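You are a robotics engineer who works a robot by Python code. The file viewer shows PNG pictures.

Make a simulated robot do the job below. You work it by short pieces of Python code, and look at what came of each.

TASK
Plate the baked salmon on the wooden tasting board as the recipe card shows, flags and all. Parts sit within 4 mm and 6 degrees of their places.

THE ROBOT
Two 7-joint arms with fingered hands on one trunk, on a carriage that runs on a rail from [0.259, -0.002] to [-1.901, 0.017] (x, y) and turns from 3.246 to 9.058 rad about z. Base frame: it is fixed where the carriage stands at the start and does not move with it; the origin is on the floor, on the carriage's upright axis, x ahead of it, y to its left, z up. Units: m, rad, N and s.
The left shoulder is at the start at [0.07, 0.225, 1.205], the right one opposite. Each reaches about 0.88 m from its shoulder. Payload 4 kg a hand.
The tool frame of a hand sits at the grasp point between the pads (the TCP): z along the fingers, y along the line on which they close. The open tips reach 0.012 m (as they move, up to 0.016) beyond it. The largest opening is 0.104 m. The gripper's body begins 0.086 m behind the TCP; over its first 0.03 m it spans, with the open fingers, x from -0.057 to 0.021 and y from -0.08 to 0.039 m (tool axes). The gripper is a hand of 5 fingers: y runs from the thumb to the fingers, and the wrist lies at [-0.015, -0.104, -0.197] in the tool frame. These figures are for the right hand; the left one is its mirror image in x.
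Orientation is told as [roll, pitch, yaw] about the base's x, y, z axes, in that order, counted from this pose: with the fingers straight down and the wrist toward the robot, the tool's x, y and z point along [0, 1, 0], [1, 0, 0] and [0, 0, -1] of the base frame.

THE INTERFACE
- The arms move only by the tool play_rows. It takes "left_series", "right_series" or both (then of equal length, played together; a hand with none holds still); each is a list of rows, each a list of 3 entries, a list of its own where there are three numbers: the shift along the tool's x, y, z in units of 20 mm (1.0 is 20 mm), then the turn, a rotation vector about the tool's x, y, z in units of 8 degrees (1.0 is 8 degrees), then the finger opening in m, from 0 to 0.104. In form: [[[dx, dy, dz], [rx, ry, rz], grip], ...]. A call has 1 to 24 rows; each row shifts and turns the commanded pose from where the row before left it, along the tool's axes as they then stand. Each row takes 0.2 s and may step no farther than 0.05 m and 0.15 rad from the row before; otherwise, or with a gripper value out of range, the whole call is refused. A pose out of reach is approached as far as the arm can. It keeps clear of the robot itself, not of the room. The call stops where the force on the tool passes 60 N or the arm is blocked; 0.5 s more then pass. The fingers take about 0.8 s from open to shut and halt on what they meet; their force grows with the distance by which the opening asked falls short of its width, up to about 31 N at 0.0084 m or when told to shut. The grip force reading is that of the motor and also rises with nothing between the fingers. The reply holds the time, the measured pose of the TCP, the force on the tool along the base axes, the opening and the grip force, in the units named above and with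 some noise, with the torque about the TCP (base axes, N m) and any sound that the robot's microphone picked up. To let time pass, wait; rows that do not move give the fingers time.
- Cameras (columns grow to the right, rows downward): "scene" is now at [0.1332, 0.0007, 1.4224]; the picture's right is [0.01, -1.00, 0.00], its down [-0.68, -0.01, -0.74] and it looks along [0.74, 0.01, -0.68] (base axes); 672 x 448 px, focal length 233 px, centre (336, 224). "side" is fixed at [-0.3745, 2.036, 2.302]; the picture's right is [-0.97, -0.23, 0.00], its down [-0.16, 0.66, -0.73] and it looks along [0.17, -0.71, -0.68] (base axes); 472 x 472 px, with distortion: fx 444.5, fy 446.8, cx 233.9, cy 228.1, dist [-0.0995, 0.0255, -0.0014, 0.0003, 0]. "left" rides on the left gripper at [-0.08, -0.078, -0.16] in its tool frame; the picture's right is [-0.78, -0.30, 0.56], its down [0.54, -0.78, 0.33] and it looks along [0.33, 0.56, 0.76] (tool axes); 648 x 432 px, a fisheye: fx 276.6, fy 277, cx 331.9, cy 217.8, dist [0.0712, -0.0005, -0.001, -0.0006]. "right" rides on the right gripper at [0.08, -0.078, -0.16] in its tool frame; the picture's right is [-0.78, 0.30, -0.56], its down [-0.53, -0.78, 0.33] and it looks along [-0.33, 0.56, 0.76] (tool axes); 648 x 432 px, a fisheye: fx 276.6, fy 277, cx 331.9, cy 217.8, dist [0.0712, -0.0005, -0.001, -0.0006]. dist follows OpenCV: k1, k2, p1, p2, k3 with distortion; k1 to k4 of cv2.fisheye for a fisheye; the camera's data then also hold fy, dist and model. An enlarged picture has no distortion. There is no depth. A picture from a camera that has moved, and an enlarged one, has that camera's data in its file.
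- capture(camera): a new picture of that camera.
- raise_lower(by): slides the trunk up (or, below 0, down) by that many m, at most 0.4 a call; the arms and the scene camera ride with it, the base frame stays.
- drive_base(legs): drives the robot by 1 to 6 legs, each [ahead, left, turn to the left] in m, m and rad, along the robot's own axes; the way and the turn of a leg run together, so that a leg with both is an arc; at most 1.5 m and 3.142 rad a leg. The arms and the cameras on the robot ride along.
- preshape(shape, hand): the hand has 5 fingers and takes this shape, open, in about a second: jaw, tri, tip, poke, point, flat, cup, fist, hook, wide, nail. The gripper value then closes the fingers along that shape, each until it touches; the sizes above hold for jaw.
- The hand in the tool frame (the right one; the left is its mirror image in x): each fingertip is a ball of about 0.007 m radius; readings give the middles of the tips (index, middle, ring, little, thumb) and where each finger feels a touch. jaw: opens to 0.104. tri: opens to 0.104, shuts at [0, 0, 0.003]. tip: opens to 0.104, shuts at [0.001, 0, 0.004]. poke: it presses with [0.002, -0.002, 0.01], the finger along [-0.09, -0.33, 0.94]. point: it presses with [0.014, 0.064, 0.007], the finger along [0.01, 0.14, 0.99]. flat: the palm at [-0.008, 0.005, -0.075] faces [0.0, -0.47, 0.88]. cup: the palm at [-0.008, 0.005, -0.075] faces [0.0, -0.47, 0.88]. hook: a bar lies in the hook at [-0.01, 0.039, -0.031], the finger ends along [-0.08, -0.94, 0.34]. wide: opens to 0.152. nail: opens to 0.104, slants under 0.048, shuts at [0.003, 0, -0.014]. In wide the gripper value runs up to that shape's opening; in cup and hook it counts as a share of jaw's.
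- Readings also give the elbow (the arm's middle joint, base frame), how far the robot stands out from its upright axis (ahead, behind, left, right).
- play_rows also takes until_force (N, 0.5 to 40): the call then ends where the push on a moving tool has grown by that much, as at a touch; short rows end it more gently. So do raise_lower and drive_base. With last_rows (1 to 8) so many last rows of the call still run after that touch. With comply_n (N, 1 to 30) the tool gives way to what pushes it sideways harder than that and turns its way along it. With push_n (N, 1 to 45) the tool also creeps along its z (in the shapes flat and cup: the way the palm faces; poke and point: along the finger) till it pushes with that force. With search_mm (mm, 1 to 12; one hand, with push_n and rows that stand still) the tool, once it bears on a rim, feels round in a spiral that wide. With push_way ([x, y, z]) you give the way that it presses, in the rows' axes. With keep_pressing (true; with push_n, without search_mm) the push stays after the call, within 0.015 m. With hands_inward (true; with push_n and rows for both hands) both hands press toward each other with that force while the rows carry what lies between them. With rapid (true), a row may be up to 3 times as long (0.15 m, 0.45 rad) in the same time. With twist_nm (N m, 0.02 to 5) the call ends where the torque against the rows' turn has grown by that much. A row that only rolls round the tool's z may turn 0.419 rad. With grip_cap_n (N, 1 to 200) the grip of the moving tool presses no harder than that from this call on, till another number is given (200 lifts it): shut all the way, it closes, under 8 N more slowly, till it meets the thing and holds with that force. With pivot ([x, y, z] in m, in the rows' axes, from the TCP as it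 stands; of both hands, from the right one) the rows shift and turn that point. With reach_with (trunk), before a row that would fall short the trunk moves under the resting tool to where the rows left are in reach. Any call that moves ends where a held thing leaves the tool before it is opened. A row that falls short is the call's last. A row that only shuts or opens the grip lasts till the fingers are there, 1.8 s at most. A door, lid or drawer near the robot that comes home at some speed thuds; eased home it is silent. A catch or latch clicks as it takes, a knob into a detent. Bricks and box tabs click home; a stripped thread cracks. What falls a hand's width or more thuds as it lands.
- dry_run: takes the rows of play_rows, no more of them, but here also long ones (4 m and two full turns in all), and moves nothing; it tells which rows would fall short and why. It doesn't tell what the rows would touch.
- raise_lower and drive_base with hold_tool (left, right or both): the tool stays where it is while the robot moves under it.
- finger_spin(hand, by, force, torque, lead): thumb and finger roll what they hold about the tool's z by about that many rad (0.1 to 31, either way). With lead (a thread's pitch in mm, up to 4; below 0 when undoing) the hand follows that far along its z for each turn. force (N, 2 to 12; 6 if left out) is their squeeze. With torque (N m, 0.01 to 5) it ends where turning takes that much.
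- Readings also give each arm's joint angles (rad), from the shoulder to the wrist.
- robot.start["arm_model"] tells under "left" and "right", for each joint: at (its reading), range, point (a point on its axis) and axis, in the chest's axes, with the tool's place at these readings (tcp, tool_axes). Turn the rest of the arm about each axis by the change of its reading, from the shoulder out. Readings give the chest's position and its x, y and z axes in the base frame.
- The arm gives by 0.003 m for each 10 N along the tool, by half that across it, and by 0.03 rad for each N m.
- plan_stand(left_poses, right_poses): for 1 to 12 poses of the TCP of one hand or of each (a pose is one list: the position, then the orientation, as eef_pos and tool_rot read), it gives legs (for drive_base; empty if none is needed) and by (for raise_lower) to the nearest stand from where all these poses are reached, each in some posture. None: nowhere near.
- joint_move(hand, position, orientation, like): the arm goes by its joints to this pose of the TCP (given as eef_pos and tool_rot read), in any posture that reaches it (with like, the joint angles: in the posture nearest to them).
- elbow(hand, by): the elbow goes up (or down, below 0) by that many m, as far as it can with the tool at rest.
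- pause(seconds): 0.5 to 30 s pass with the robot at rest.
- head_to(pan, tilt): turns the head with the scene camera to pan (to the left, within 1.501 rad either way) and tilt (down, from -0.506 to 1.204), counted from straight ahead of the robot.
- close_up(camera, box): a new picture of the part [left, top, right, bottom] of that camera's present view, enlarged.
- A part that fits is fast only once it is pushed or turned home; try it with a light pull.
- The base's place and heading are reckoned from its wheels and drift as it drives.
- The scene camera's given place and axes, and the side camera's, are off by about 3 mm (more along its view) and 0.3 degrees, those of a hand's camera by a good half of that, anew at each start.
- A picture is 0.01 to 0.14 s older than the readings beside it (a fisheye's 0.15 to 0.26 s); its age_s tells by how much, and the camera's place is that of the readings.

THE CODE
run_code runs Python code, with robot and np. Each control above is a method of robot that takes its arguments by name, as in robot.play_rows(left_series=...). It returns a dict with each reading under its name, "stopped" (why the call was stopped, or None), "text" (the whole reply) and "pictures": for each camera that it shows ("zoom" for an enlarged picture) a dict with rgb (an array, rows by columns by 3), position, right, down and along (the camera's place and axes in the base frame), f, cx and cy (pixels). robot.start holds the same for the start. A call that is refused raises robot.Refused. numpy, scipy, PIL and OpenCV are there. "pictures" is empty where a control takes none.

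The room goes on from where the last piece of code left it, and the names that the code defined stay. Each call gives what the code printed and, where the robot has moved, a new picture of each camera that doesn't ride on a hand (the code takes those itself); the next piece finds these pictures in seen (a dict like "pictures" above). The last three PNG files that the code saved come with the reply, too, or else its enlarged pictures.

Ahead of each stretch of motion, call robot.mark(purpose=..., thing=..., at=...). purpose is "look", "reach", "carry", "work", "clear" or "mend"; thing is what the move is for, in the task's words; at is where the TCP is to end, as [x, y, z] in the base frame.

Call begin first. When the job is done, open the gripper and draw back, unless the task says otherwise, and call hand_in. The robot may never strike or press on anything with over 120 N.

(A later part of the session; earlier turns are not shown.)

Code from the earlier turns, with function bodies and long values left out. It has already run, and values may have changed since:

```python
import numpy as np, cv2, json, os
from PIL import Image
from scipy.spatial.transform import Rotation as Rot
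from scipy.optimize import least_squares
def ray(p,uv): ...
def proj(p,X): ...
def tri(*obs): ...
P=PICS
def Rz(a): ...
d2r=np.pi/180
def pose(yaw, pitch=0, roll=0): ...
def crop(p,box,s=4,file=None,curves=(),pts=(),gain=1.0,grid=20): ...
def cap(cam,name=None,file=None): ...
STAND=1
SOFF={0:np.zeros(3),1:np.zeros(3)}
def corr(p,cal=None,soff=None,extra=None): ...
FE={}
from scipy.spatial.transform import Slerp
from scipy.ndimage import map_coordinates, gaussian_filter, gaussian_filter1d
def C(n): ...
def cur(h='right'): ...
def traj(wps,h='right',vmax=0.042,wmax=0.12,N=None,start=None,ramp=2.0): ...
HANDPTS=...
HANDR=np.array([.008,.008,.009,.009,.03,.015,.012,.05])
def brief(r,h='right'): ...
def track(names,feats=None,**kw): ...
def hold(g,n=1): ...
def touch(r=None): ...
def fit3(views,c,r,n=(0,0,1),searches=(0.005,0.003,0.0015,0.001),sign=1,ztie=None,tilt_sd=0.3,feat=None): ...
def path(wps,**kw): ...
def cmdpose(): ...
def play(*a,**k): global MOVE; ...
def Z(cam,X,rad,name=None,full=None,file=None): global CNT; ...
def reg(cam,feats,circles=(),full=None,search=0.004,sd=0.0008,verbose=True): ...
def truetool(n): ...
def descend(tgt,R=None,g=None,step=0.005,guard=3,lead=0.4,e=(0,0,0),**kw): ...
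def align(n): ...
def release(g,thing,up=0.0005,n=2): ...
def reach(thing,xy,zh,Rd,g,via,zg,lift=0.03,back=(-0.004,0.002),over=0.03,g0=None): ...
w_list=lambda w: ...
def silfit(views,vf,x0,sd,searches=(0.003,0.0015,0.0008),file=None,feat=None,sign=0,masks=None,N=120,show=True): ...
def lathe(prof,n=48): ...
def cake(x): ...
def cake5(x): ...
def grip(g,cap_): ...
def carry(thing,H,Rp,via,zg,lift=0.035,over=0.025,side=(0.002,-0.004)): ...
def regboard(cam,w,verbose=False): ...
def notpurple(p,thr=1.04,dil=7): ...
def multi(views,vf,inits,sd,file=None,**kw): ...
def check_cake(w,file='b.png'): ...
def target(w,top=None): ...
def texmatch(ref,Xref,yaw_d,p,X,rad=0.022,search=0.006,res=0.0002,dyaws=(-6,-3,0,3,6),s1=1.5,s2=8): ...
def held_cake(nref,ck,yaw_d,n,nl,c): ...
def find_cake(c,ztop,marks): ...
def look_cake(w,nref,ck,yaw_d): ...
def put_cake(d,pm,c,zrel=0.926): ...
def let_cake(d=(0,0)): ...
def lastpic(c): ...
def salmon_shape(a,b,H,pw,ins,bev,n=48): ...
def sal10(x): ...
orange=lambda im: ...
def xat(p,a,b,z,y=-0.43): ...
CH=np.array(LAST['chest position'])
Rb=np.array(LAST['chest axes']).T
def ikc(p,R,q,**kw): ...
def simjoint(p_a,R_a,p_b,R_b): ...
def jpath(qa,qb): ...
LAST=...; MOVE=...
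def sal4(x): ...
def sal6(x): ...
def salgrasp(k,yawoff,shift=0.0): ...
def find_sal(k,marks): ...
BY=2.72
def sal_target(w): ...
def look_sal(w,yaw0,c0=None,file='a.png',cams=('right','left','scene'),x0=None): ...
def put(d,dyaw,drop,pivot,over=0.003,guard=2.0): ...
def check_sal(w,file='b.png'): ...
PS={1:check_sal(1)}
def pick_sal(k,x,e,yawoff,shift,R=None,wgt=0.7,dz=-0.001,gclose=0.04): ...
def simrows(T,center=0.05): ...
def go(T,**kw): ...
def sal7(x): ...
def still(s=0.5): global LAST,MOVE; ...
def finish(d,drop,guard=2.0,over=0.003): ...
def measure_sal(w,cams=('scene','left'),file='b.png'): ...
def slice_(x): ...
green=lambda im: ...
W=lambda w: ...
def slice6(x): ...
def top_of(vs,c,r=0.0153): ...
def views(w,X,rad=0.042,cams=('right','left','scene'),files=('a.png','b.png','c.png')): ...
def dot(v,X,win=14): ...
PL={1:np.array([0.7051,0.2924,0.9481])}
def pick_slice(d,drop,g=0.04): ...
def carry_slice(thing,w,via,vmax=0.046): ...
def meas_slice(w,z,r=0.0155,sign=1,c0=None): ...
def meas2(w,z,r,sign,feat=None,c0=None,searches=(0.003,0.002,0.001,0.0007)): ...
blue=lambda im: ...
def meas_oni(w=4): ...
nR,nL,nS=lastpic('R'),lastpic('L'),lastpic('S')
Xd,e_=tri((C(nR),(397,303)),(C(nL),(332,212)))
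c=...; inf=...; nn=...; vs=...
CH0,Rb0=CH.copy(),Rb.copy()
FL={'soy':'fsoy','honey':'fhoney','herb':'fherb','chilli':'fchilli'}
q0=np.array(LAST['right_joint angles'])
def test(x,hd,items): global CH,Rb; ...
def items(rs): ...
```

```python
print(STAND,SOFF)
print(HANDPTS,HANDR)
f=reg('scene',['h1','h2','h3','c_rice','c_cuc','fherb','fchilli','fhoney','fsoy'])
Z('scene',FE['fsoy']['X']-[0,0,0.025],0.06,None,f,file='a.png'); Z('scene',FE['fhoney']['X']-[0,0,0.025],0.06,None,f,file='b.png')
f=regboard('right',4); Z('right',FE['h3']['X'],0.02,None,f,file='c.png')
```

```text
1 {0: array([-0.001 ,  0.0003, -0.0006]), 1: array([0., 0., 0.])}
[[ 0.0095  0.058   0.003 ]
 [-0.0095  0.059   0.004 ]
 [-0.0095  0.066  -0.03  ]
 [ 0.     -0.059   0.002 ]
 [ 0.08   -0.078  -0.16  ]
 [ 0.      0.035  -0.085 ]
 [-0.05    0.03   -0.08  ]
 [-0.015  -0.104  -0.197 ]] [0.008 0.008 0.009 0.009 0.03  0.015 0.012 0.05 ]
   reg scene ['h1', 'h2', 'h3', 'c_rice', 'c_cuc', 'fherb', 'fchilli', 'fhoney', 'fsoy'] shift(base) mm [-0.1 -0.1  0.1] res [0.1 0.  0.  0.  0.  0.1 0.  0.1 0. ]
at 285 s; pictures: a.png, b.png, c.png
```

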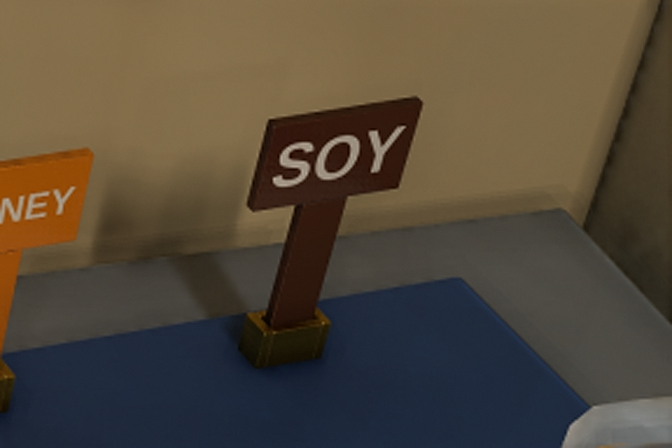

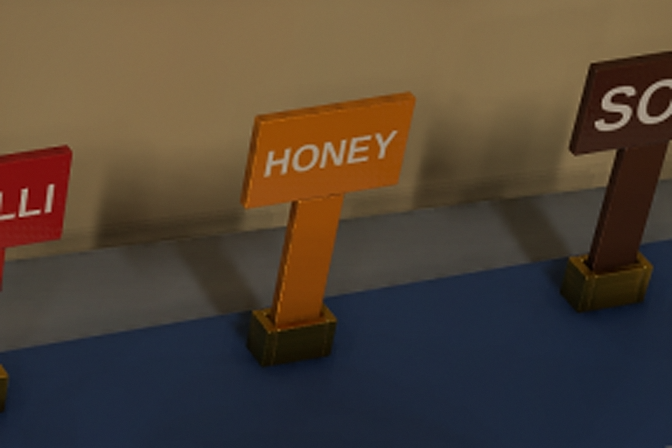

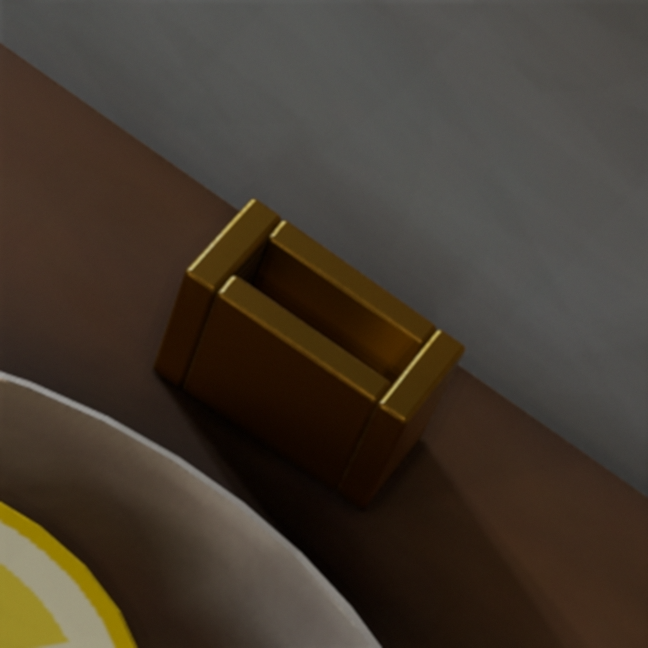

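```python
p0,Rc=cmdpose()
T=path([(p0+[0,0,0.028],Rc,0.044),([0.76,-0.10,1.02],Rc,0.04)])
robot.mark(purpose='clear',thing='onion slice',at=[0.76,-0.10,1.02]); r=go(T)
robot.mark(purpose='reach',thing='SOY flag',at=[1.0895,-0.4995,0.955])
th=7.6*d2r; a=(18.4+3.8+0.5)*d2r
LAST=robot.drive_base(legs=[[0.040*np.cos(a),-0.040*np.sin(a),th]],hold_tool='both'); MOVE+=1; brief(LAST); still(); print(LAST['text'])
```

```text
rows 5 {'card': 0.188, 'wall': 0.47, 'back': 0.344} every row is in reach
t=286.3 stopped: None | pos [0.7599, -0.1004, 1.0206] rpy [-0.1  0.1  2.9] F [-0.3, -0.8, -0.6] w 0.0413 gf 0.1 
   q [1.354, 1.154, -1.274, 2.285, 0.937, -1.569, 1.347] el [0.5929, -0.4313, 1.1754] chest z 1.2049
    right joints allow a turn about the tool's z of: [1.92, -4.189]
t=288.3 stopped: None | pos [0.7602, -0.1007, 1.0193] rpy [0.2 0.  2.9] F [0.2, 0.8, 0.8] w 0.0413 gf 0.0 
   q [1.311, 1.403, -1.236, 2.51, 0.962, -1.592, 1.471] el [0.6319, -0.4389, 1.1906] chest z 1.2047
time: 288.8
left_eef_pos: [0.5205, 0.5223, 1.1209]
left_tool_rot: [0.004, -0.084, -0.349]
left_force: [1.0, -0.3, 0.1]
left_mean force: [0.03, -0.2, 0.24]
left_moment: [-0.01, 0.05, -0.02]
left_gripper_width: 0.1038
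left_grip_force: 0.0
left_shape: jaw
left_fingertips: [[-0.0058, 0.0579, 0.0029], [0.0114, 0.0583, 0.0039], [0.0276, 0.06, 0.0], [0.0431, 0.0572, -0.0196], [-0.0004, -0.0586, 0.0013]]
left_joint angles: [0.59, 1.206, -0.016, 1.932, 1.7, -1.536, -0.286]
left_elbow: [0.1583, 0.5514, 1.1164]
right_eef_pos: [0.7607, -0.1008, 1.0192]
right_tool_rot: [0.003, 0.0, 0.051]
right_force: [0.5, -0.8, 0.1]
right_mean force: [-0.06, -0.46, 0.29]
right_moment: [0.02, -0.02, -0.01]
right_gripper_width: 0.0413
right_grip_force: 0.1
right_shape: tri
right_fingertips: [[0.0091, 0.027, 0.0042], [-0.0089, 0.0279, 0.0038], [-0.0245, -0.0069, -0.055], [-0.0357, -0.0092, -0.0614], [0.0008, -0.0276, 0.0017]]
right_joint angles: [1.311, 1.401, -1.236, 2.51, 0.962, -1.592, 1.471]
right_elbow: [0.6319, -0.4389, 1.1906]
trunk travel left (down, up): [-0.699, 0.241]
robot x, y, heading: [0.2576, -0.0029, 0.453]
stands out: [0.546, 2.184, 1.174, 0.624]
chest position: [0.2559, -0.0018, 1.2047]
chest axes: [[0.8989, 0.4382, 0.0001], [-0.4382, 0.8989, -0.0002], [-0.0002, 0.0002, 1.0]]
head pan, tilt: [-0.55, 0.848]
at 289 s; pictures: scene, side
```

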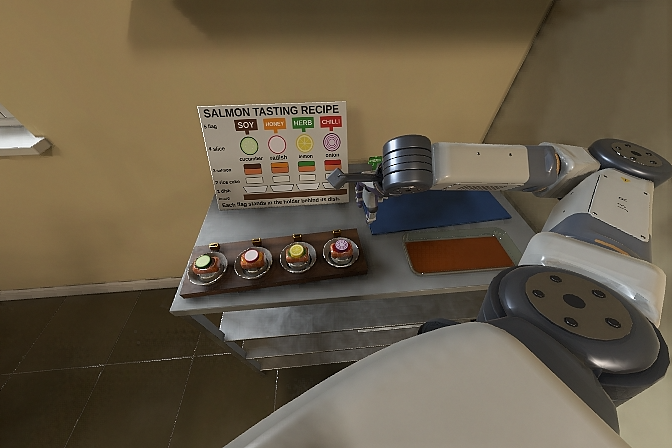

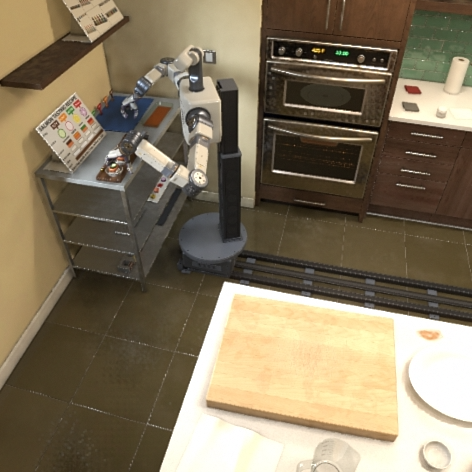

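```python
STAND=2; SOFF[2]=np.zeros(3)
CH=np.array(LAST['chest position']); Rb=np.array(LAST['chest axes']).T
marks=['h1','h2','h3','h4','c_rice','c_cuc','c_lem','c_rad','c_oni','c_slice','c_dish','fherb','fchilli','fhoney','fsoy']
OBS=[]
for cam in ('scene','left','right'):
    for rep in range(2):
        full=cap(cam); H_,W_=full['rgb'].shape[:2]
        for k in marks:
            uv=proj(full,FE[k]['X'])[0]
            if not(14<uv[0]<W_-14 and 14<uv[1]<H_-14) or (FE[k]['X']-full['position'])@np.array(full['along'])<0.05: continue
            n=Z(cam,FE[k]['X'],max(FE[k]['hs'])+0.014,None,full); track([n],feats=[k],search=0.008,thr=0.78)
            if n in FE[k]['obs']: OBS.append((cam,k,n))
cams=['scene','left','right']
def f(x):
    out=[x[3:]/np.tile(np.r_[[0.0006]*3,[0.0008]*3],3)]
    for cam,k,n in OBS:
        i=cams.index(cam); o,d=ray(corr(P[n],soff=x[:3]+1e-12,extra=x[3+6*i:9+6*i]),FE[k]['obs'][n][0]); out.append(np.cross(FE[k]['X']-o,d)/0.0003)
    return np.concatenate(out)
s=least_squares(f,np.zeros(21),loss='soft_l1',f_scale=2,x_scale=1e-3); so=s.x[:3]
print(so*1000,np.round(s.x[3:].reshape(3,6)*1000,1)); print([(c[0],k,round(e,1)) for (c,k,n),e in zip(OBS,np.linalg.norm(s.fun[18:].reshape(-1,3),axis=1)*0.3)])
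for k in ('h1','h4','fsoy'): print(k,(Rz(-so[2])@(FE[k]['X']-[so[0],so[1],0])-FE[k]['X'])*1000)
```

```text
[ 0.1383  0.7719 -0.6769] [[ 0.1 -0.  -0.3  0.  -0.1  0.4]
 [ 0.2 -0.3  0.2 -0.2 -0.2  0.1]
 [-0.5 -0.2  0.1  0.3  0.8 -0.5]]
[('s', 'h1', np.float64(0.1)), ('s', 'h2', np.float64(0.1)), ('s', 'h3', np.float64(0.1)), ('s', 'h4', np.float64(0.0)), ('s', 'c_rice', np.float64(0.0)), ('s', 'c_cuc', np.float64(0.0)), ('s', 'c_lem', np.float64(0.0)), ('s', 'c_rad', np.float64(0.0)), ('s', 'c_oni', np.float64(0.1)), ('s', 'c_slice', np.float64(0.1)), ('s', 'fherb', np.float64(0.1)), ('s', 'h1', np.float64(0.1)), ('s', 'h2', np.float64(0.1)), ('s', 'h3', np.float64(0.1)), ('s', 'h4', np.float64(0.0)), ('s', 'c_rice', np.float64(0.0)), ('s', 'c_cuc', np.float64(0.0)), ('s', 'c_lem', np.float64(0.0)), ('s', 'c_rad', np.float64(0.0)), ('s', 'c_oni', np.float64(0.1)), ('s', 'c_slice', np.float64(0.1)), ('s', 'fherb', np.float64(0.1)), ('l', 'h3', np.float64(0.0)), ('l', 'h4', np.float64(0.1)), ('l', 'c_rice', np.float64(0.1)), ('l', 'c_cuc', np.float64(0.0)), ('l', 'c_rad', np.float64(0.1)), ('l', 'c_slice', np.float64(0.1)), ('l', 'h3', np.float64(0.0)), ('l', 'h4', np.float64(0.1)), ('l', 'c_rice', np.float64(0.1)), ('l', 'c_cuc', np.float64(0.0)), ('l', 'c_rad', np.float64(0.1)), ('l', 'c_slice', np.float64(0.1)), ('r', 'h2', np.float64(0.1)), ('r', 'h3', np.float64(0.0)), ('r', 'c_oni', np.float64(0.1)), ('r', 'c_dish', np.float64(0.0)), ('r', 'fherb', np.float64(0.3)), ('r', 'h2', np.float64(0.1)), ('r', 'h3', np.float64(0.0)), ('r', 'c_oni', np.float64(0.1)), ('r', 'c_dish', np.float64(0.0)), ('r', 'fherb', np.float64(0.3))]
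h1 [-0.3381 -0.248   0.    ]
h4 [-0.1151 -0.2358  0.    ]
fsoy [ 0.2001 -0.0354  0.    ]
at 289 s; pictures: 2282_zoom.png, 2283_zoom.png, 2284_zoom.png
```

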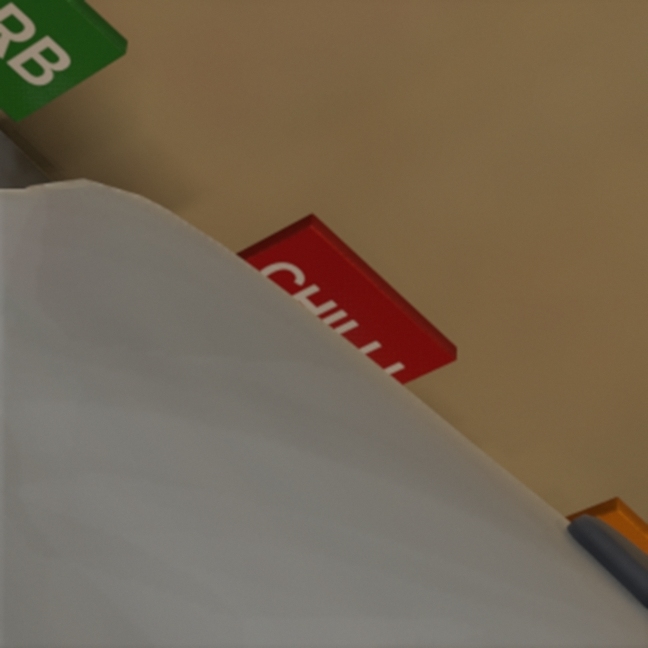

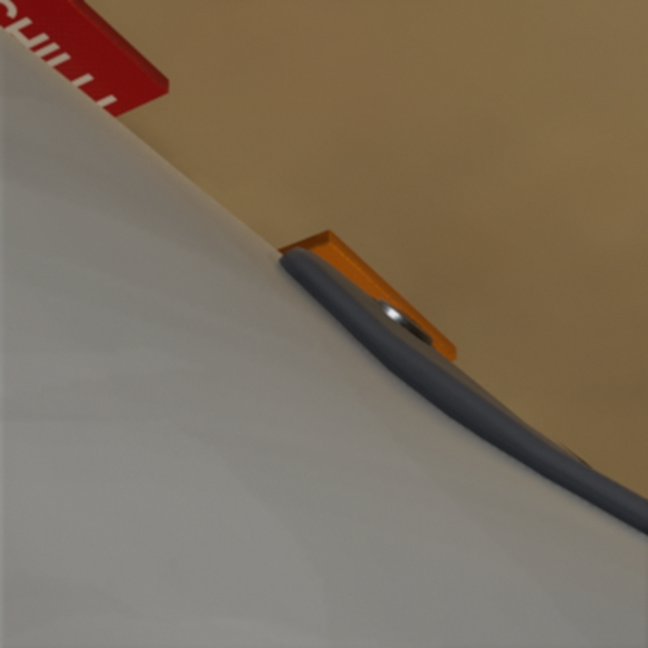

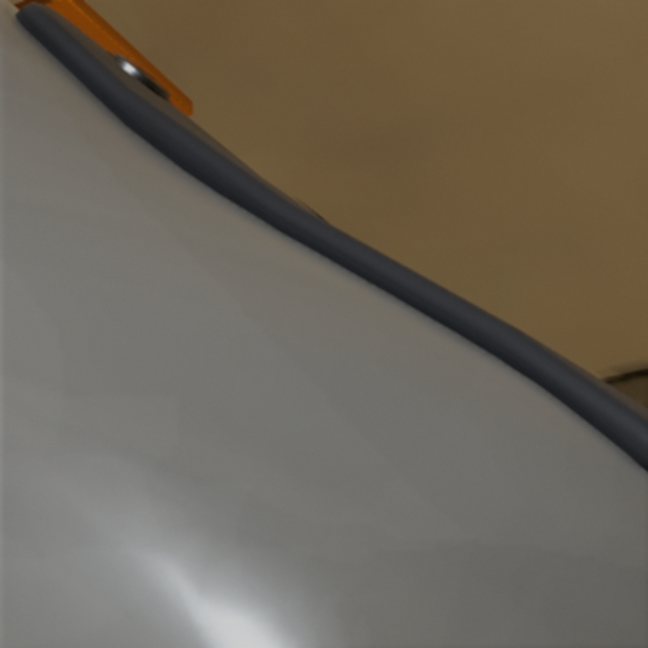

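```python
SOFF[2]=so.copy()
def flag_tcp(k,R): return FE[FL[k]]['X']*[1,1,0]+[0.0015,0,0.951]-0.0037*R[:,2]
Rs=pose(3,0,-18); G=flag_tcp('soy',Rs); print(G)
T=path([([0.90,-0.29,1.03],None,None),(G+[-0.02,0.022,0.058],Rs,0.024),(G+[0,0.002,0.03],Rs,0.024),(G,Rs,0.024)],vmax=0.04)
S=simrows(T); print(np.round(S[[1,len(S)//2,-3,-1]],2))
robot.mark(purpose='reach',thing='SOY flag',at=list(map(float,G)))
r=go(T); still(); touch()
fr=reg('right',['fchilli','fhoney','fherb','c_oni']); n=Z('right',G-[0,0,0.03],0.06,None,fr,file='a.png')
fs=reg('scene',['h1','h2','h3','h4','c_rice','c_cuc','fherb','fchilli']); ns=Z('scene',G-[0,0,0.025],0.06,None,fs,file='b.png')
pm,Rm=truetool(n); pc,Rc=cmdpose(); print(pm-pc,pc-G)
```

```text
[ 1.0894 -0.4984  0.9545]
[[ 1.24  1.43 -1.16  2.48  0.96 -1.57  1.43  0.01  0.62 -0.45  1.19]
 [ 0.84  1.68 -0.85  1.79  1.13 -1.1   0.61  0.    0.56 -0.48  1.23]
 [ 1.05  1.19 -0.67  0.74  0.97 -1.01 -0.24  0.    0.67 -0.4   1.15]
 [ 0.98  1.16 -0.64  0.68  0.98 -0.93 -0.26  0.    0.67 -0.39  1.14]]
rows 17 {'card': 0.166, 'wall': 0.108, 'back': 0.02} every row is in reach
t=292.7 stopped: None | pos [1.0905, -0.4968, 0.9551] rpy [-17.8  -0.2   3. ] F [-0.5, -0.7, -0.8] w 0.0258 gf 0.0 
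   q [1.227, 1.239, -1.203, 0.696, 1.271, -0.826, -0.182] el [0.6678, -0.4086, 1.1663] chest z 1.2044
    right joints allow a turn about the tool's z of: [1.396, -0.175]
   tips [0.0082, 0.0197, 0.0039] [-0.0089, 0.0181, 0.0037] [-0.001, -0.0198, 0.0032] {}
   reg right ['fchilli', 'fhoney'] shift(base) mm [-0.9 -0.6 -0.7] res [0.  0.1]
   reg scene ['h1', 'h2', 'h3', 'h4', 'c_rice', 'c_cuc', 'fherb', 'fchilli'] shift(base) mm [-0.1 -0.2  0.2] res [0.1 0.1 0.1 0.1 0.1 0.1 0.1 0.1]
[ 0.0014 -0.0002 -0.0001] [0.0001 0.0004 0.0002]
at 293 s; pictures: scene, side, a.png, b.png
```

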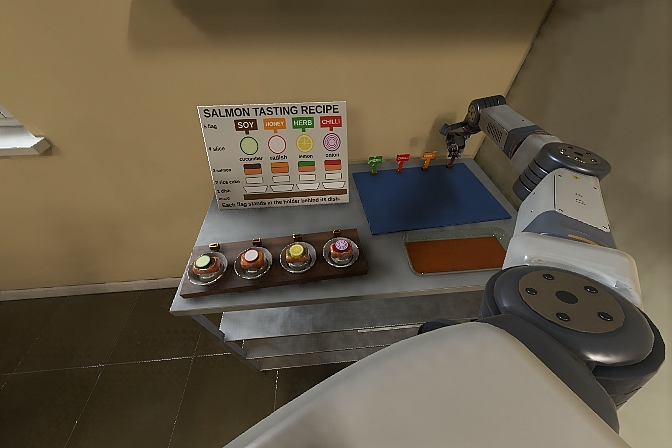

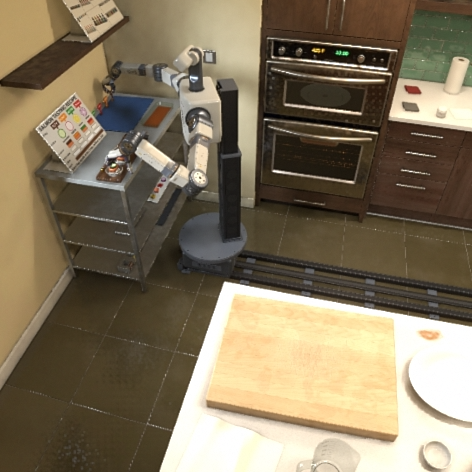

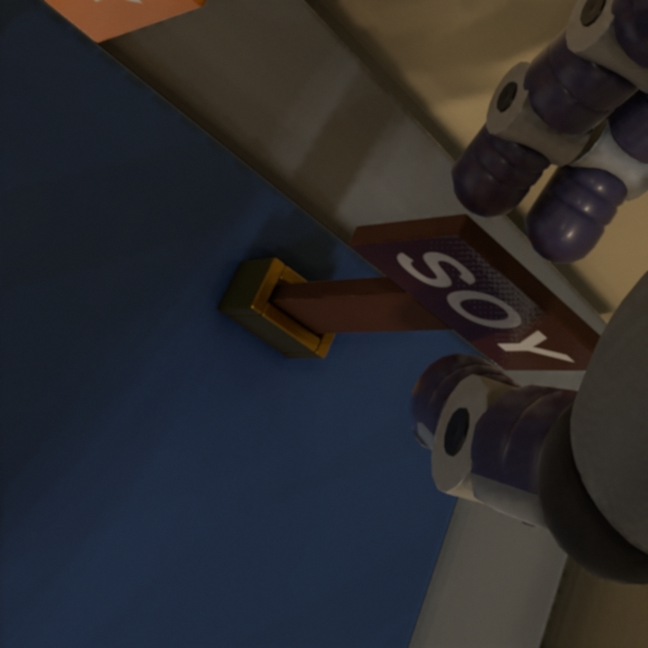

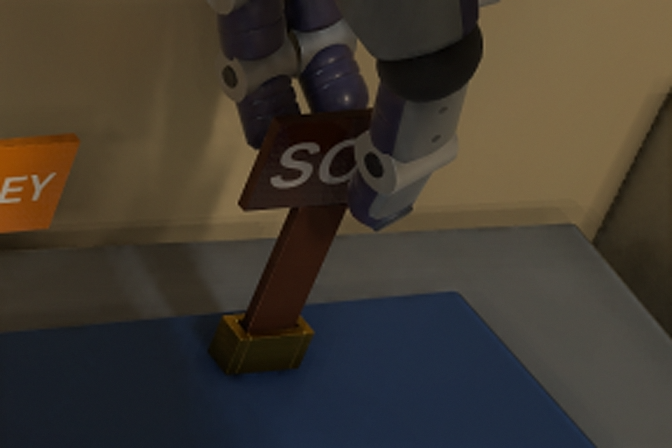

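```python
a,b=C(n),C(ns)
for nm,u1,u2 in [('TLF',(458,236),(275,122)),('TLB',(468,216),(273,114)),('BLF',(350,243),(243,210)),('holder TLF',(250,307),(236,343)),('holder TRF',(325,357),(314,335))]: print(nm,tri((a,u1),(b,u2)))
SG=np.array([[i,j,k] for i in (-1,1) for j in (-1,1) for k in (-1,1)],float)
EDG=[(i,j) for i in range(8) for j in range(i+1,8) if np.abs(SG[i]-SG[j]).sum()==2]
def box_pts(b,loc): return b[0]+(loc*b[2])@b[1].T
def hidden(o,Q,boxes):
    h=np.zeros(len(Q),bool)
    for c,R,hs in boxes:
        oo=R.T@(o-c); d=(Q-o)@R; hs=hs-0.00005
        with np.errstate(divide='ignore',invalid='ignore'):
            t1=(-hs-oo)/d; t2=(hs-oo)/d
        tn=np.minimum(t1,t2).max(1); tf=np.maximum(t1,t2).min(1); h|=(tn<tf)&(tn<1-1e-4)&(tf>0)
    return h
def wirefit(views,mf,x0,sd,searches=(0.002,0.001,0.0006),file=None,occ=None,masks=None,step=0.001,only=None,size=560):
    """mf(x) -> list of boxes (centre,R,half sizes); occ(x): boxes that only hide"""
    x0=np.array(x0,float); x=x0.copy(); sd=np.array(sd,float); B=mf(x); L=[]
    for bi,b in enumerate(B):
        if only is not None and bi not in only: continue
        for i,j in EDG:
            ln=np.linalg.norm((SG[i]-SG[j])*b[2]); m=int(ln/step)
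            for t in (np.arange(m)+.5)/max(m,1):
                if 0.0006<t*ln<ln-0.0006: L.append((bi,SG[i]+(SG[j]-SG[i])*t,(SG[j]-SG[i])/2))
    BI=np.array([l[0] for l in L]); LO=np.array([l[1] for l in L]); DI=np.array([l[2] for l in L])
    def pts(x):
        B=mf(x); Cc=np.array([b[0] for b in B])[BI]; R=np.array([b[1] for b in B])[BI]; Hs=np.array([b[2] for b in B])[BI]
        return Cc+np.einsum('nij,nj->ni',R,LO*Hs),np.einsum('nij,nj->ni',R,DI)
    ims=[gaussian_filter(np.log(np.asarray(p['rgb']).astype(np.float32)+12),(0.9,0.9,0)) for p in views]
    for sr in searches:
        Q,D=pts(x); data=[]; B=mf(x)+(occ(x) if occ else [])
        for vi,(p,im) in enumerate(zip(views,ims)):
            H,Wd=im.shape[:2]; o=np.array(p['position']); q=proj(p,Q); t=proj(p,Q+0.0005*D)-q; tl=np.linalg.norm(t,axis=1); t/=tl[:,None]; nr=np.c_[t[:,1],-t[:,0]]
            c=Q.mean(0); sc=np.linalg.norm(proj(p,c+0.001*np.array(p['down']))-proj(p,c))*1000
            s=np.arange(-max(sr*sc,2.0),max(sr*sc,2.0)+.01,0.25); P_=q[:,None]+nr[:,None]*s[None,:,None]
            ok=((P_[...,0]>1)&(P_[...,0]<Wd-2)&(P_[...,1]>1)&(P_[...,1]<H-2)).all(1)&~hidden(o,Q,B)
            if masks and masks[vi] is not None: ok&=masks[vi](np.clip(q,0,[Wd-1,H-1]))
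            V=np.stack([map_coordinates(im[...,k],[P_[...,1],P_[...,0]],order=1,mode='nearest') for k in range(3)],-1)
            G=np.linalg.norm(gaussian_filter1d(V,2.5,axis=1,order=1,mode='nearest'),axis=2)*np.exp(-0.5*(s/(s[-1]*1.0))**2)
            j=G.argmax(1); g=G.max(1); ok&=(j>0)&(j<len(s)-1)
            if ok.any(): ok&=g>0.15*np.percentile(g[ok],75)
            data.append((p,np.where(ok)[0],(q+nr*s[j][:,None])[ok],nr[ok],sc))
        def f(x):
            Q,_=pts(x); return np.concatenate([((proj(p,Q[i])-E)*nr).sum(1)/sc/0.00025 if len(i) else [] for p,i,E,nr,sc in data]+[(x-x0)/sd])
        x=least_squares(f,x,loss='soft_l1',x_scale=np.minimum(sd,0.02)).x; x=least_squares(f,x,loss='cauchy',x_scale=np.minimum(sd,0.02)).x
    e=np.abs(f(x)); cnt=[len(d[1]) for d in data]; inf='inl %s/%s'%([int((a<1.3).sum()) for a in np.split(e,np.cumsum(cnt))[:-1]],cnt)
    if file:
        Q,_=pts(x); out=[]; B=mf(x)+(occ(x) if occ else [])
        for p,i,E,nr,sc in data:
            uv=proj(p,Q); c=(uv.min(0)+uv.max(0))/2; hs=(uv.max(0)-uv.min(0)).max()*0.58; s_=size/2/hs
            o=crop(p,(c[0]-hs,c[1]-hs,c[0]+hs,c[1]+hs),s_,grid=0,gain=1.7); T_=lambda a:((a-(c-hs)+.5)*s_-.5)
            for a_ in T_(uv[~hidden(np.array(p['position']),Q,B)]): cv2.circle(o,(int(round(a_[0]*8)),int(round(a_[1]*8))),7,(0,255,255),-1,cv2.LINE_AA,3)
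            out.append(cv2.resize(o,(size,size)))
        Image.fromarray(np.hstack(out)).save(file)
    return x,inf
def frameR(yaw,tx,ty): return Rot.from_rotvec([tx,ty,0]).as_matrix()@Rz(yaw)
def flagboxes(c,R,D):   # c: plate centre; D: thickness, width, height, stem width, stem length
    return [(c,R,np.array([D[0],D[1],D[2]])/2),(c-R[:,2]*(D[2]+D[4])/2,R,np.array([D[0],D[3],D[4]])/2)]
def holderboxes(c,yaw,D):  # c: top centre; D: slot t, slot w, wall, height
    R=Rz(yaw); m=c-[0,0,D[3]/2]
    return [(m+s*R[:,0]*(D[0]+D[2])/2,R,np.array([D[2],D[1],D[3]])/2) for s in (-1,1)]+[(m+s*R[:,1]*(D[1]+D[2])/2,R,np.array([D[0]+2*D[2],D[2],D[3]])/2) for s in (-1,1)]
mf=lambda x:flagboxes(x[:3],frameR(*x[3:6]),np.r_[x[6:10],0.049])
HM=np.array([1.090,-0.4995,0.8995])
x,inf=wirefit([a,b],mf,[1.0898,-0.4995,0.9498,3*d2r,0,0,0.004,0.044,0.026,0.013],[.002,.002,.002,.05,.05,.05,.001,.002,.002,.002],file='a.png',occ=lambda x:[(HM-[0,0,0.006],Rz(0.05),np.array([.0055,.0105,.006]))])
print(x[:3],x[3:6]/d2r,x[6:],inf)
```

```text
TLF (array([ 1.0852, -0.4745,  0.9641]), [0.0004188859994348364, 0.0004188859994348738])
TLB (array([ 1.0896, -0.4757,  0.9635]), [4.197644144075003e-05, 4.197644144088615e-05])
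BLF (array([ 1.0872, -0.4767,  0.9366]), [0.0001007217989388741, 0.00010072179893863996])
holder TLF (array([ 1.0844, -0.4892,  0.8964]), [0.0003531091716008858, 0.00035310917160115353])
holder TRF (array([ 1.0861, -0.5116,  0.8962]), [0.00011911324702263291, 0.0001191132470227147])
[ 1.0899 -0.4992  0.9494] [ 2.5007 -1.0997 -0.9351] [0.0036 0.0446 0.0261 0.0135] inl [297, 251]/[299, 254]
at 293 s; pictures: a.png
```

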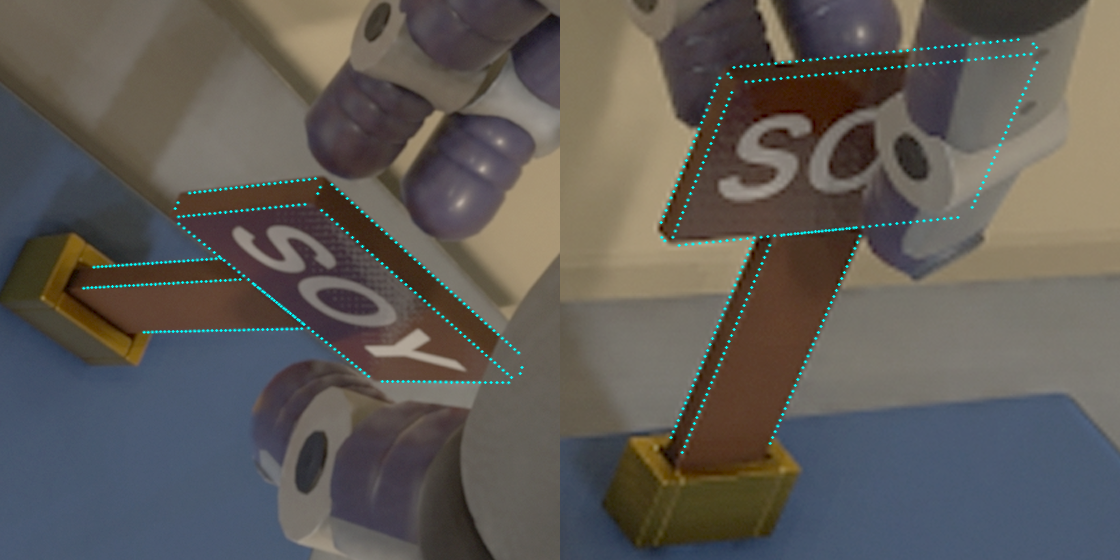

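```python
r=play(hold(0.010,1)+hold(0.0,1),grip_cap_n=8); touch(); still(); touch()
FD=np.array([0.004,0.0455,0.026,0.014,0.049])
flag6=lambda x:flagboxes(x[:3],frameR(*x[3:6]),FD)
fr=reg('right',['fchilli','fhoney','fherb','c_oni']); n=Z('right',G-[0,0,0.03],0.05,None,fr,file='b.png')
fs=reg('scene',['h1','h2','h3','h4','c_rice','c_cuc','fherb','fchilli'],verbose=False); ns=Z('scene',G-[0,0,0.025],0.06,None,fs)
HM=np.array([1.0905,-0.5002,0.8965])
x,inf=wirefit([C(n),C(ns)],flag6,x[:6],[.002,.002,.002,.05,.05,.05],file='a.png',occ=lambda x:[(HM-[0,0,0.005],Rz(0.05),np.array([.006,.011,.005]))],searches=(0.002,0.0012,0.0008,0.0005))
print(x[:3],x[3:6]/d2r,inf)
```

```text
t=295.1 stopped: None | pos [1.0904, -0.4969, 0.9553] rpy [-17.8  -0.2   3. ] F [0.8, -0.3, -0.2] w 0.0023 gf 8.2 
   q [1.227, 1.241, -1.203, 0.698, 1.271, -0.826, -0.182] el [0.6688, -0.4045, 1.1641] chest z 1.2044
    right_mean force: [-0.09, 0.13, 0.24] / right_touch: [[0.0077, -0.0004, 0.0037], [-0.0092, 0.0016, 0.0028], -, -, [-0.0004, -0.0028, 0.0018]] / right joints allow a turn about the tool's z of: [1.396, -0.175]
   tips [0.008, 0.0048, 0.0035] [-0.0081, 0.0062, 0.0038] [0.0003, -0.0088, 0.0026] {'right_touch': [[0.0077, -0.0004, 0.0037], [-0.0092, 0.0016, 0.0028], None, None, [-0.0004, -0.0028, 0.0018]]}
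   tips [0.008, 0.0048, 0.0035] [-0.0081, 0.0062, 0.0038] [0.0003, -0.0088, 0.0026] {'right_touch': [[0.0075, -0.0001, 0.004], [-0.0092, 0.0014, 0.0032], None, None, [0.0005, -0.0033, 0.0023]]}
   reg right ['fchilli', 'fhoney'] shift(base) mm [-0.7 -0.5 -0.7] res [0.1 0.1]
[ 1.0904 -0.4997  0.9499] [ 4.5695 -0.7974  0.1509] inl [265, 262]/[269, 265]
at 296 s; pictures: scene, side, b.png, a.png
```

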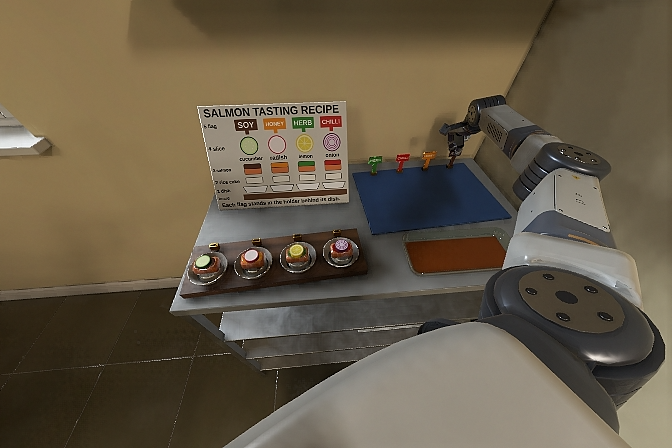

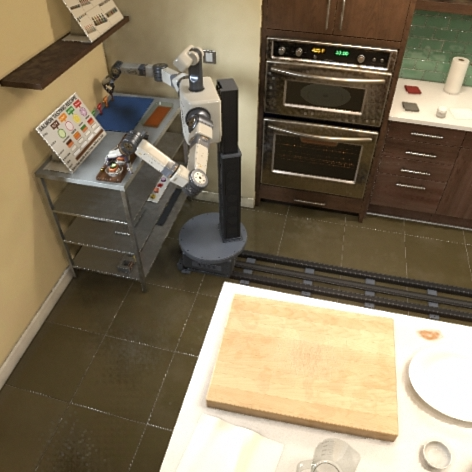

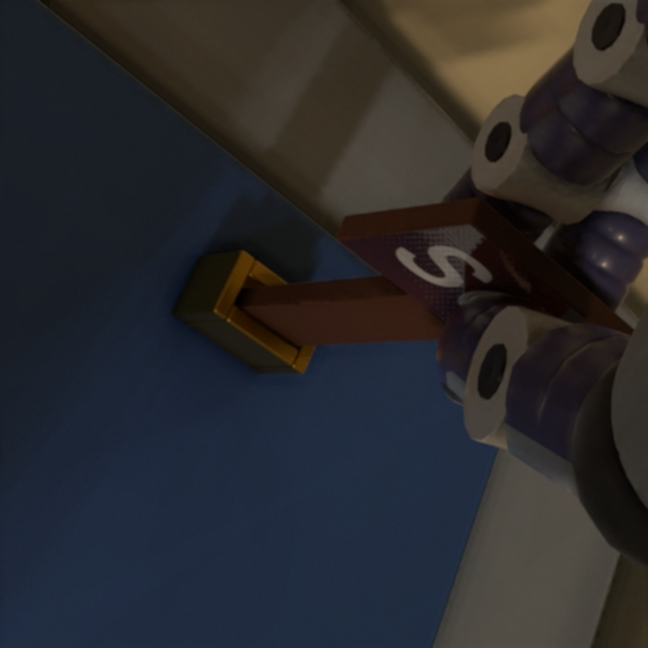

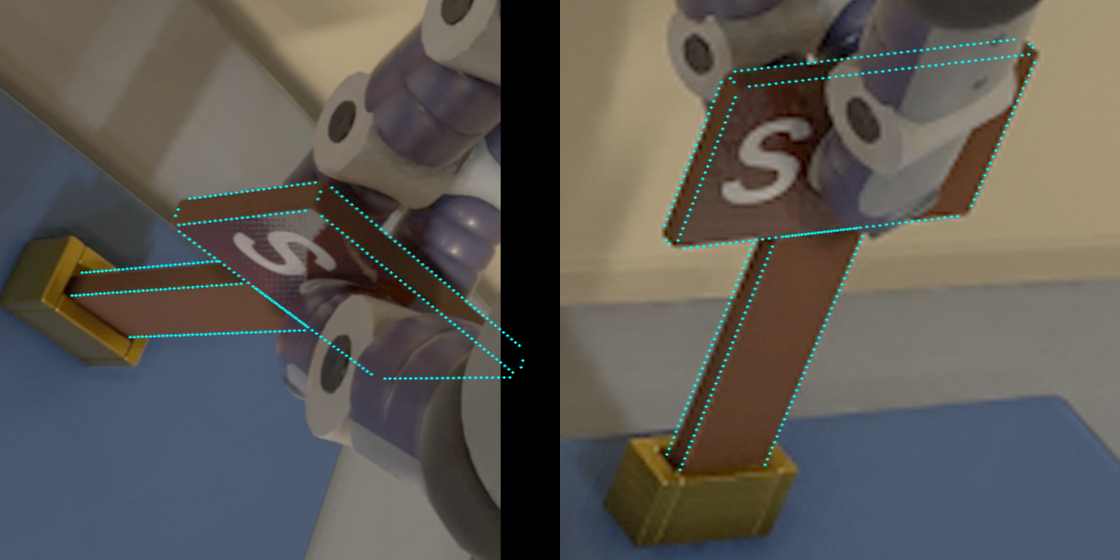

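```python
FE['fsoy']['gone']=True
def carry_flag(k,w,via,xf,pm,R=None,vmax=0.046,gap=0.008):
    p0,Rc=cmdpose(); off=xf[:3]-pm; Hh=FE['h%d'%w]['X']; R=Rc if R is None else R
    H=np.r_[Hh[:2]-off[:2],Hh[2]+gap+FD[4]+FD[2]/2-off[2]]; p1=p0+[0,0,0.004]
    T=traj([(p0+[0,0,0.026],Rc,None)]+[(v,None,None) for v in via]+[(H+[0.002,-0.008,0.022],R,None),(H,R,None)],start=(p1,Rc),vmax=vmax)
    T=(np.vstack([p0,T[0]]),np.concatenate([[Rc],T[1]]),np.r_[T[2][0],T[2]])
    S=simrows(T); print('q4 max',S[:,3].max(),'err',S[:,7].max(),'first rows',np.round((T[0][:5]-p0)*1000,1).tolist())
    assert S[:,7].max()<0.001
    robot.mark(purpose='carry',thing=k.upper()+' flag',at=[float(H[0]),float(H[1]),float(H[2]-gap-0.016)])
    r=go(T); touch(); still(); return r
pm=truetool(n)[0]; print(x[:3]-pm)
r=carry_flag('soy',1,[[1.04,-0.45,1.025],[0.875,-0.15,1.04],[0.815,0.10,1.04]],x,pm,R=pose(1.5,0,-18))
def flag_views(w,zc,rad=0.05,files=(None,None,None)):
    Hh=FE['h%d'%w]['X']; vs=[]
    for cam,fn in zip(('right','left','scene'),files):
        if cam=='right': f_=reg('right',[k for k in ['h%d'%i for i in range(w,5)] if not FE[k].get('gone')]+['c_cuc','c_rice','c_rad','c_lem','c_oni','c_slice','c_dish'],[('pd%d'%k,.046,dict(sign=1)) for k in (w-1,w) if 1<=k<=4],verbose=True)
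        else: f_=reg(cam,[k for k in ['h1','h2','h3','h4','c_rice','c_cuc','c_rad','c_slice'] if not FE[k].get('gone')],verbose=False)
        vs.append(Z(cam,[*Hh[:2],zc],rad,None,f_,file=fn))
    return vs
vs=flag_views(1,0.95,0.062,('a.png','b.png','c.png'))
```

```text
[-0.0007 -0.0017 -0.0046]
q4 max 2.1258063375098004 err 2.599576693860136e-07 first rows [[0.0, 0.0, 0.0], [0.0, 0.0, 4.0], [0.0, 0.0, 15.1], [-8.4, 7.4, 44.6], [-36.6, 34.0, 65.4]]
rows 24 {'card': 0.12, 'wall': 0.109, 'back': 0.022} every row is in reach
t=301.0 stopped: None | pos [0.7745, 0.2977, 0.99] rpy [-18.1   0.2   1.4] F [0.5, -0.7, 0.3] w 0.0016 gf 8.2 
   q [1.613, -0.105, -1.695, 1.166, 1.037, -1.813, 1.541] el [0.6927, 0.021, 1.2161] chest z 1.2024
    right_touch: [[0.0083, 0.0002, 0.0037], [-0.0091, 0.0015, 0.003], -, -, [-0.0007, -0.003, 0.0028]] / right joints allow a turn about the tool's z of: [0.524, -2.443]
   tips [0.008, 0.0048, 0.0035] [-0.0081, 0.0062, 0.0038] [0.0003, -0.0088, 0.0026] {'right_touch': [[0.0083, 0.0002, 0.0037], [-0.0091, 0.0015, 0.003], None, None, [-0.0007, -0.003, 0.0028]]}
    pd1 n=120/120 rms=0.26 [ 1.8 -1.3]
   reg right ['c_cuc', 'c_rice', 'c_slice', 'pd1'] shift(base) mm [-1.7  0.9 -0.2] res [0.1 0.1 0.1 0.2]
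at 301 s; pictures: scene, side, a.png, b.png, c.png
```

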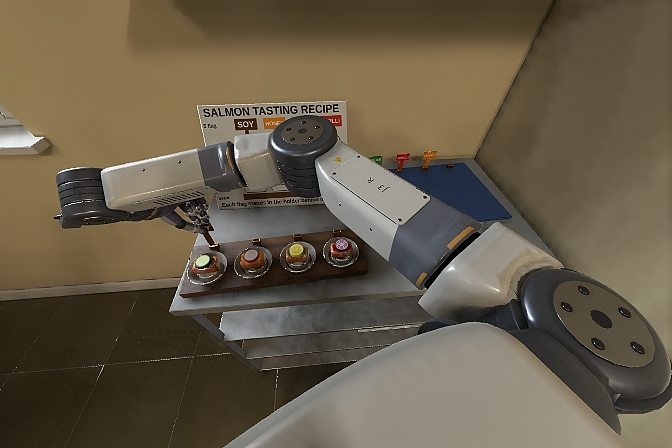

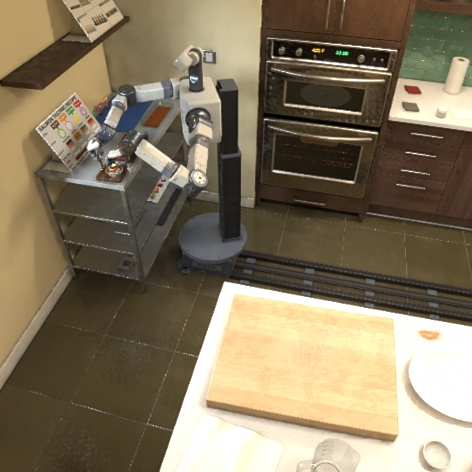

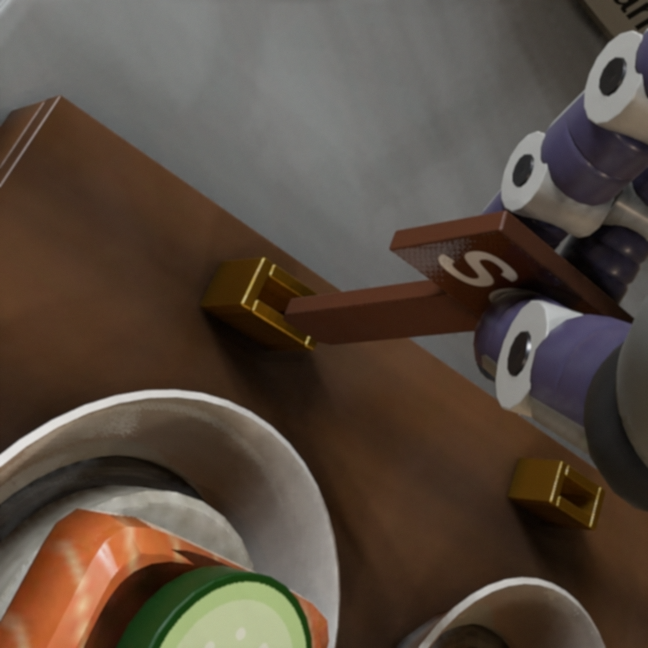

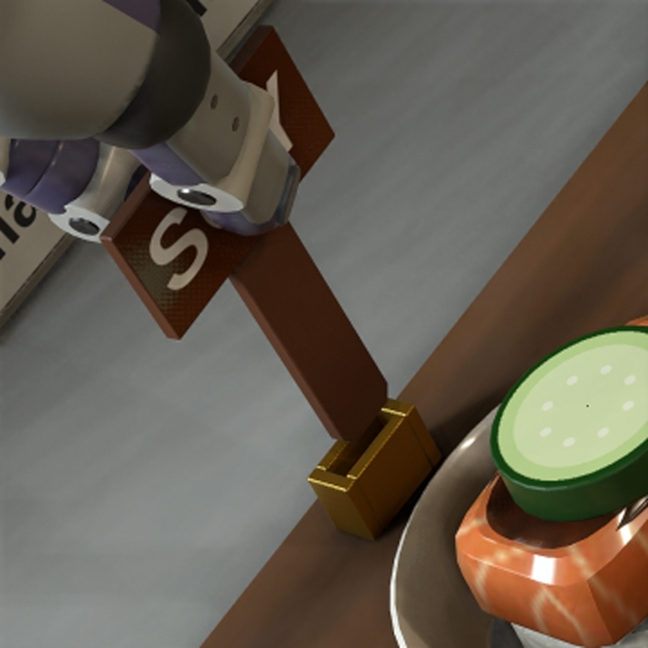

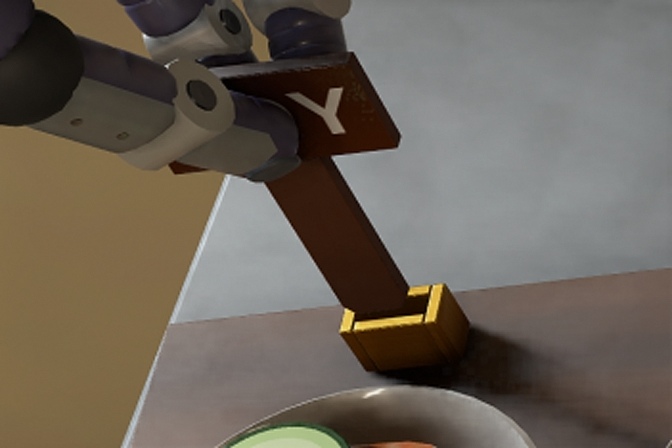

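```python
pm,Rm=truetool(vs[0]); pc,Rc=cmdpose(); print(pm-pc)
V=[C(v) for v in vs]
mf=lambda x:flagboxes(x[:3],frameR(*x[3:6]),np.r_[x[6:10],0.046])
xf,inf=wirefit(V,mf,np.r_[pm+[-0.0007,-0.0017,-0.0046],3*d2r,0,0,FD[:4]],[.002,.002,.002,.05,.05,.05,.0005,.001,.001,.001],file='a.png',searches=(0.003,0.002,0.0012,0.0008,0.0005),size=450)
print(xf[:3],xf[3:6]/d2r,xf[6:],inf)
v2=[Z(cam,FE['h1']['X']+[0,0,0.001],0.02) for cam in ('right','left','scene')]; V2=[C(v) for v in v2]
hf=lambda x:holderboxes(x[:3],x[3],x[4:8])
xh,inf=wirefit(V2,hf,np.r_[FE['h1']['X'],BY*d2r,0.0055,0.0155,0.003,0.016],[.001,.001,.001,.03,.001,.001,.001,.001],file='b.png',searches=(0.001,0.0007,0.0004),occ=lambda x:flagboxes(xf[:3],frameR(*xf[3:6]),FD),size=450,step=0.0007)
print(xh[:3],xh[3]/d2r,xh[4:],inf)
Image.fromarray(np.hstack([cv2.resize(np.asarray(P[v]['rgb']),(450,int(450*P[v]['rgb'].shape[0]/P[v]['rgb'].shape[1]))).__array__()[:300] for v in v2])).save('c.png')
```

```text
[ 0.0004 -0.      0.0004]
[0.7745 0.2963 0.9863] [ 2.6892 -0.7733  3.3188] [0.0037 0.0456 0.0256 0.0136] inl [279, 312, 197]/[281, 316, 198]
[0.7747 0.2963 0.9169] 2.409937200640287 [0.0055 0.0157 0.0028 0.0164] inl [252, 226, 226]/[252, 238, 227]
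at 301 s; pictures: scene, side, a.png, b.png, c.png
```

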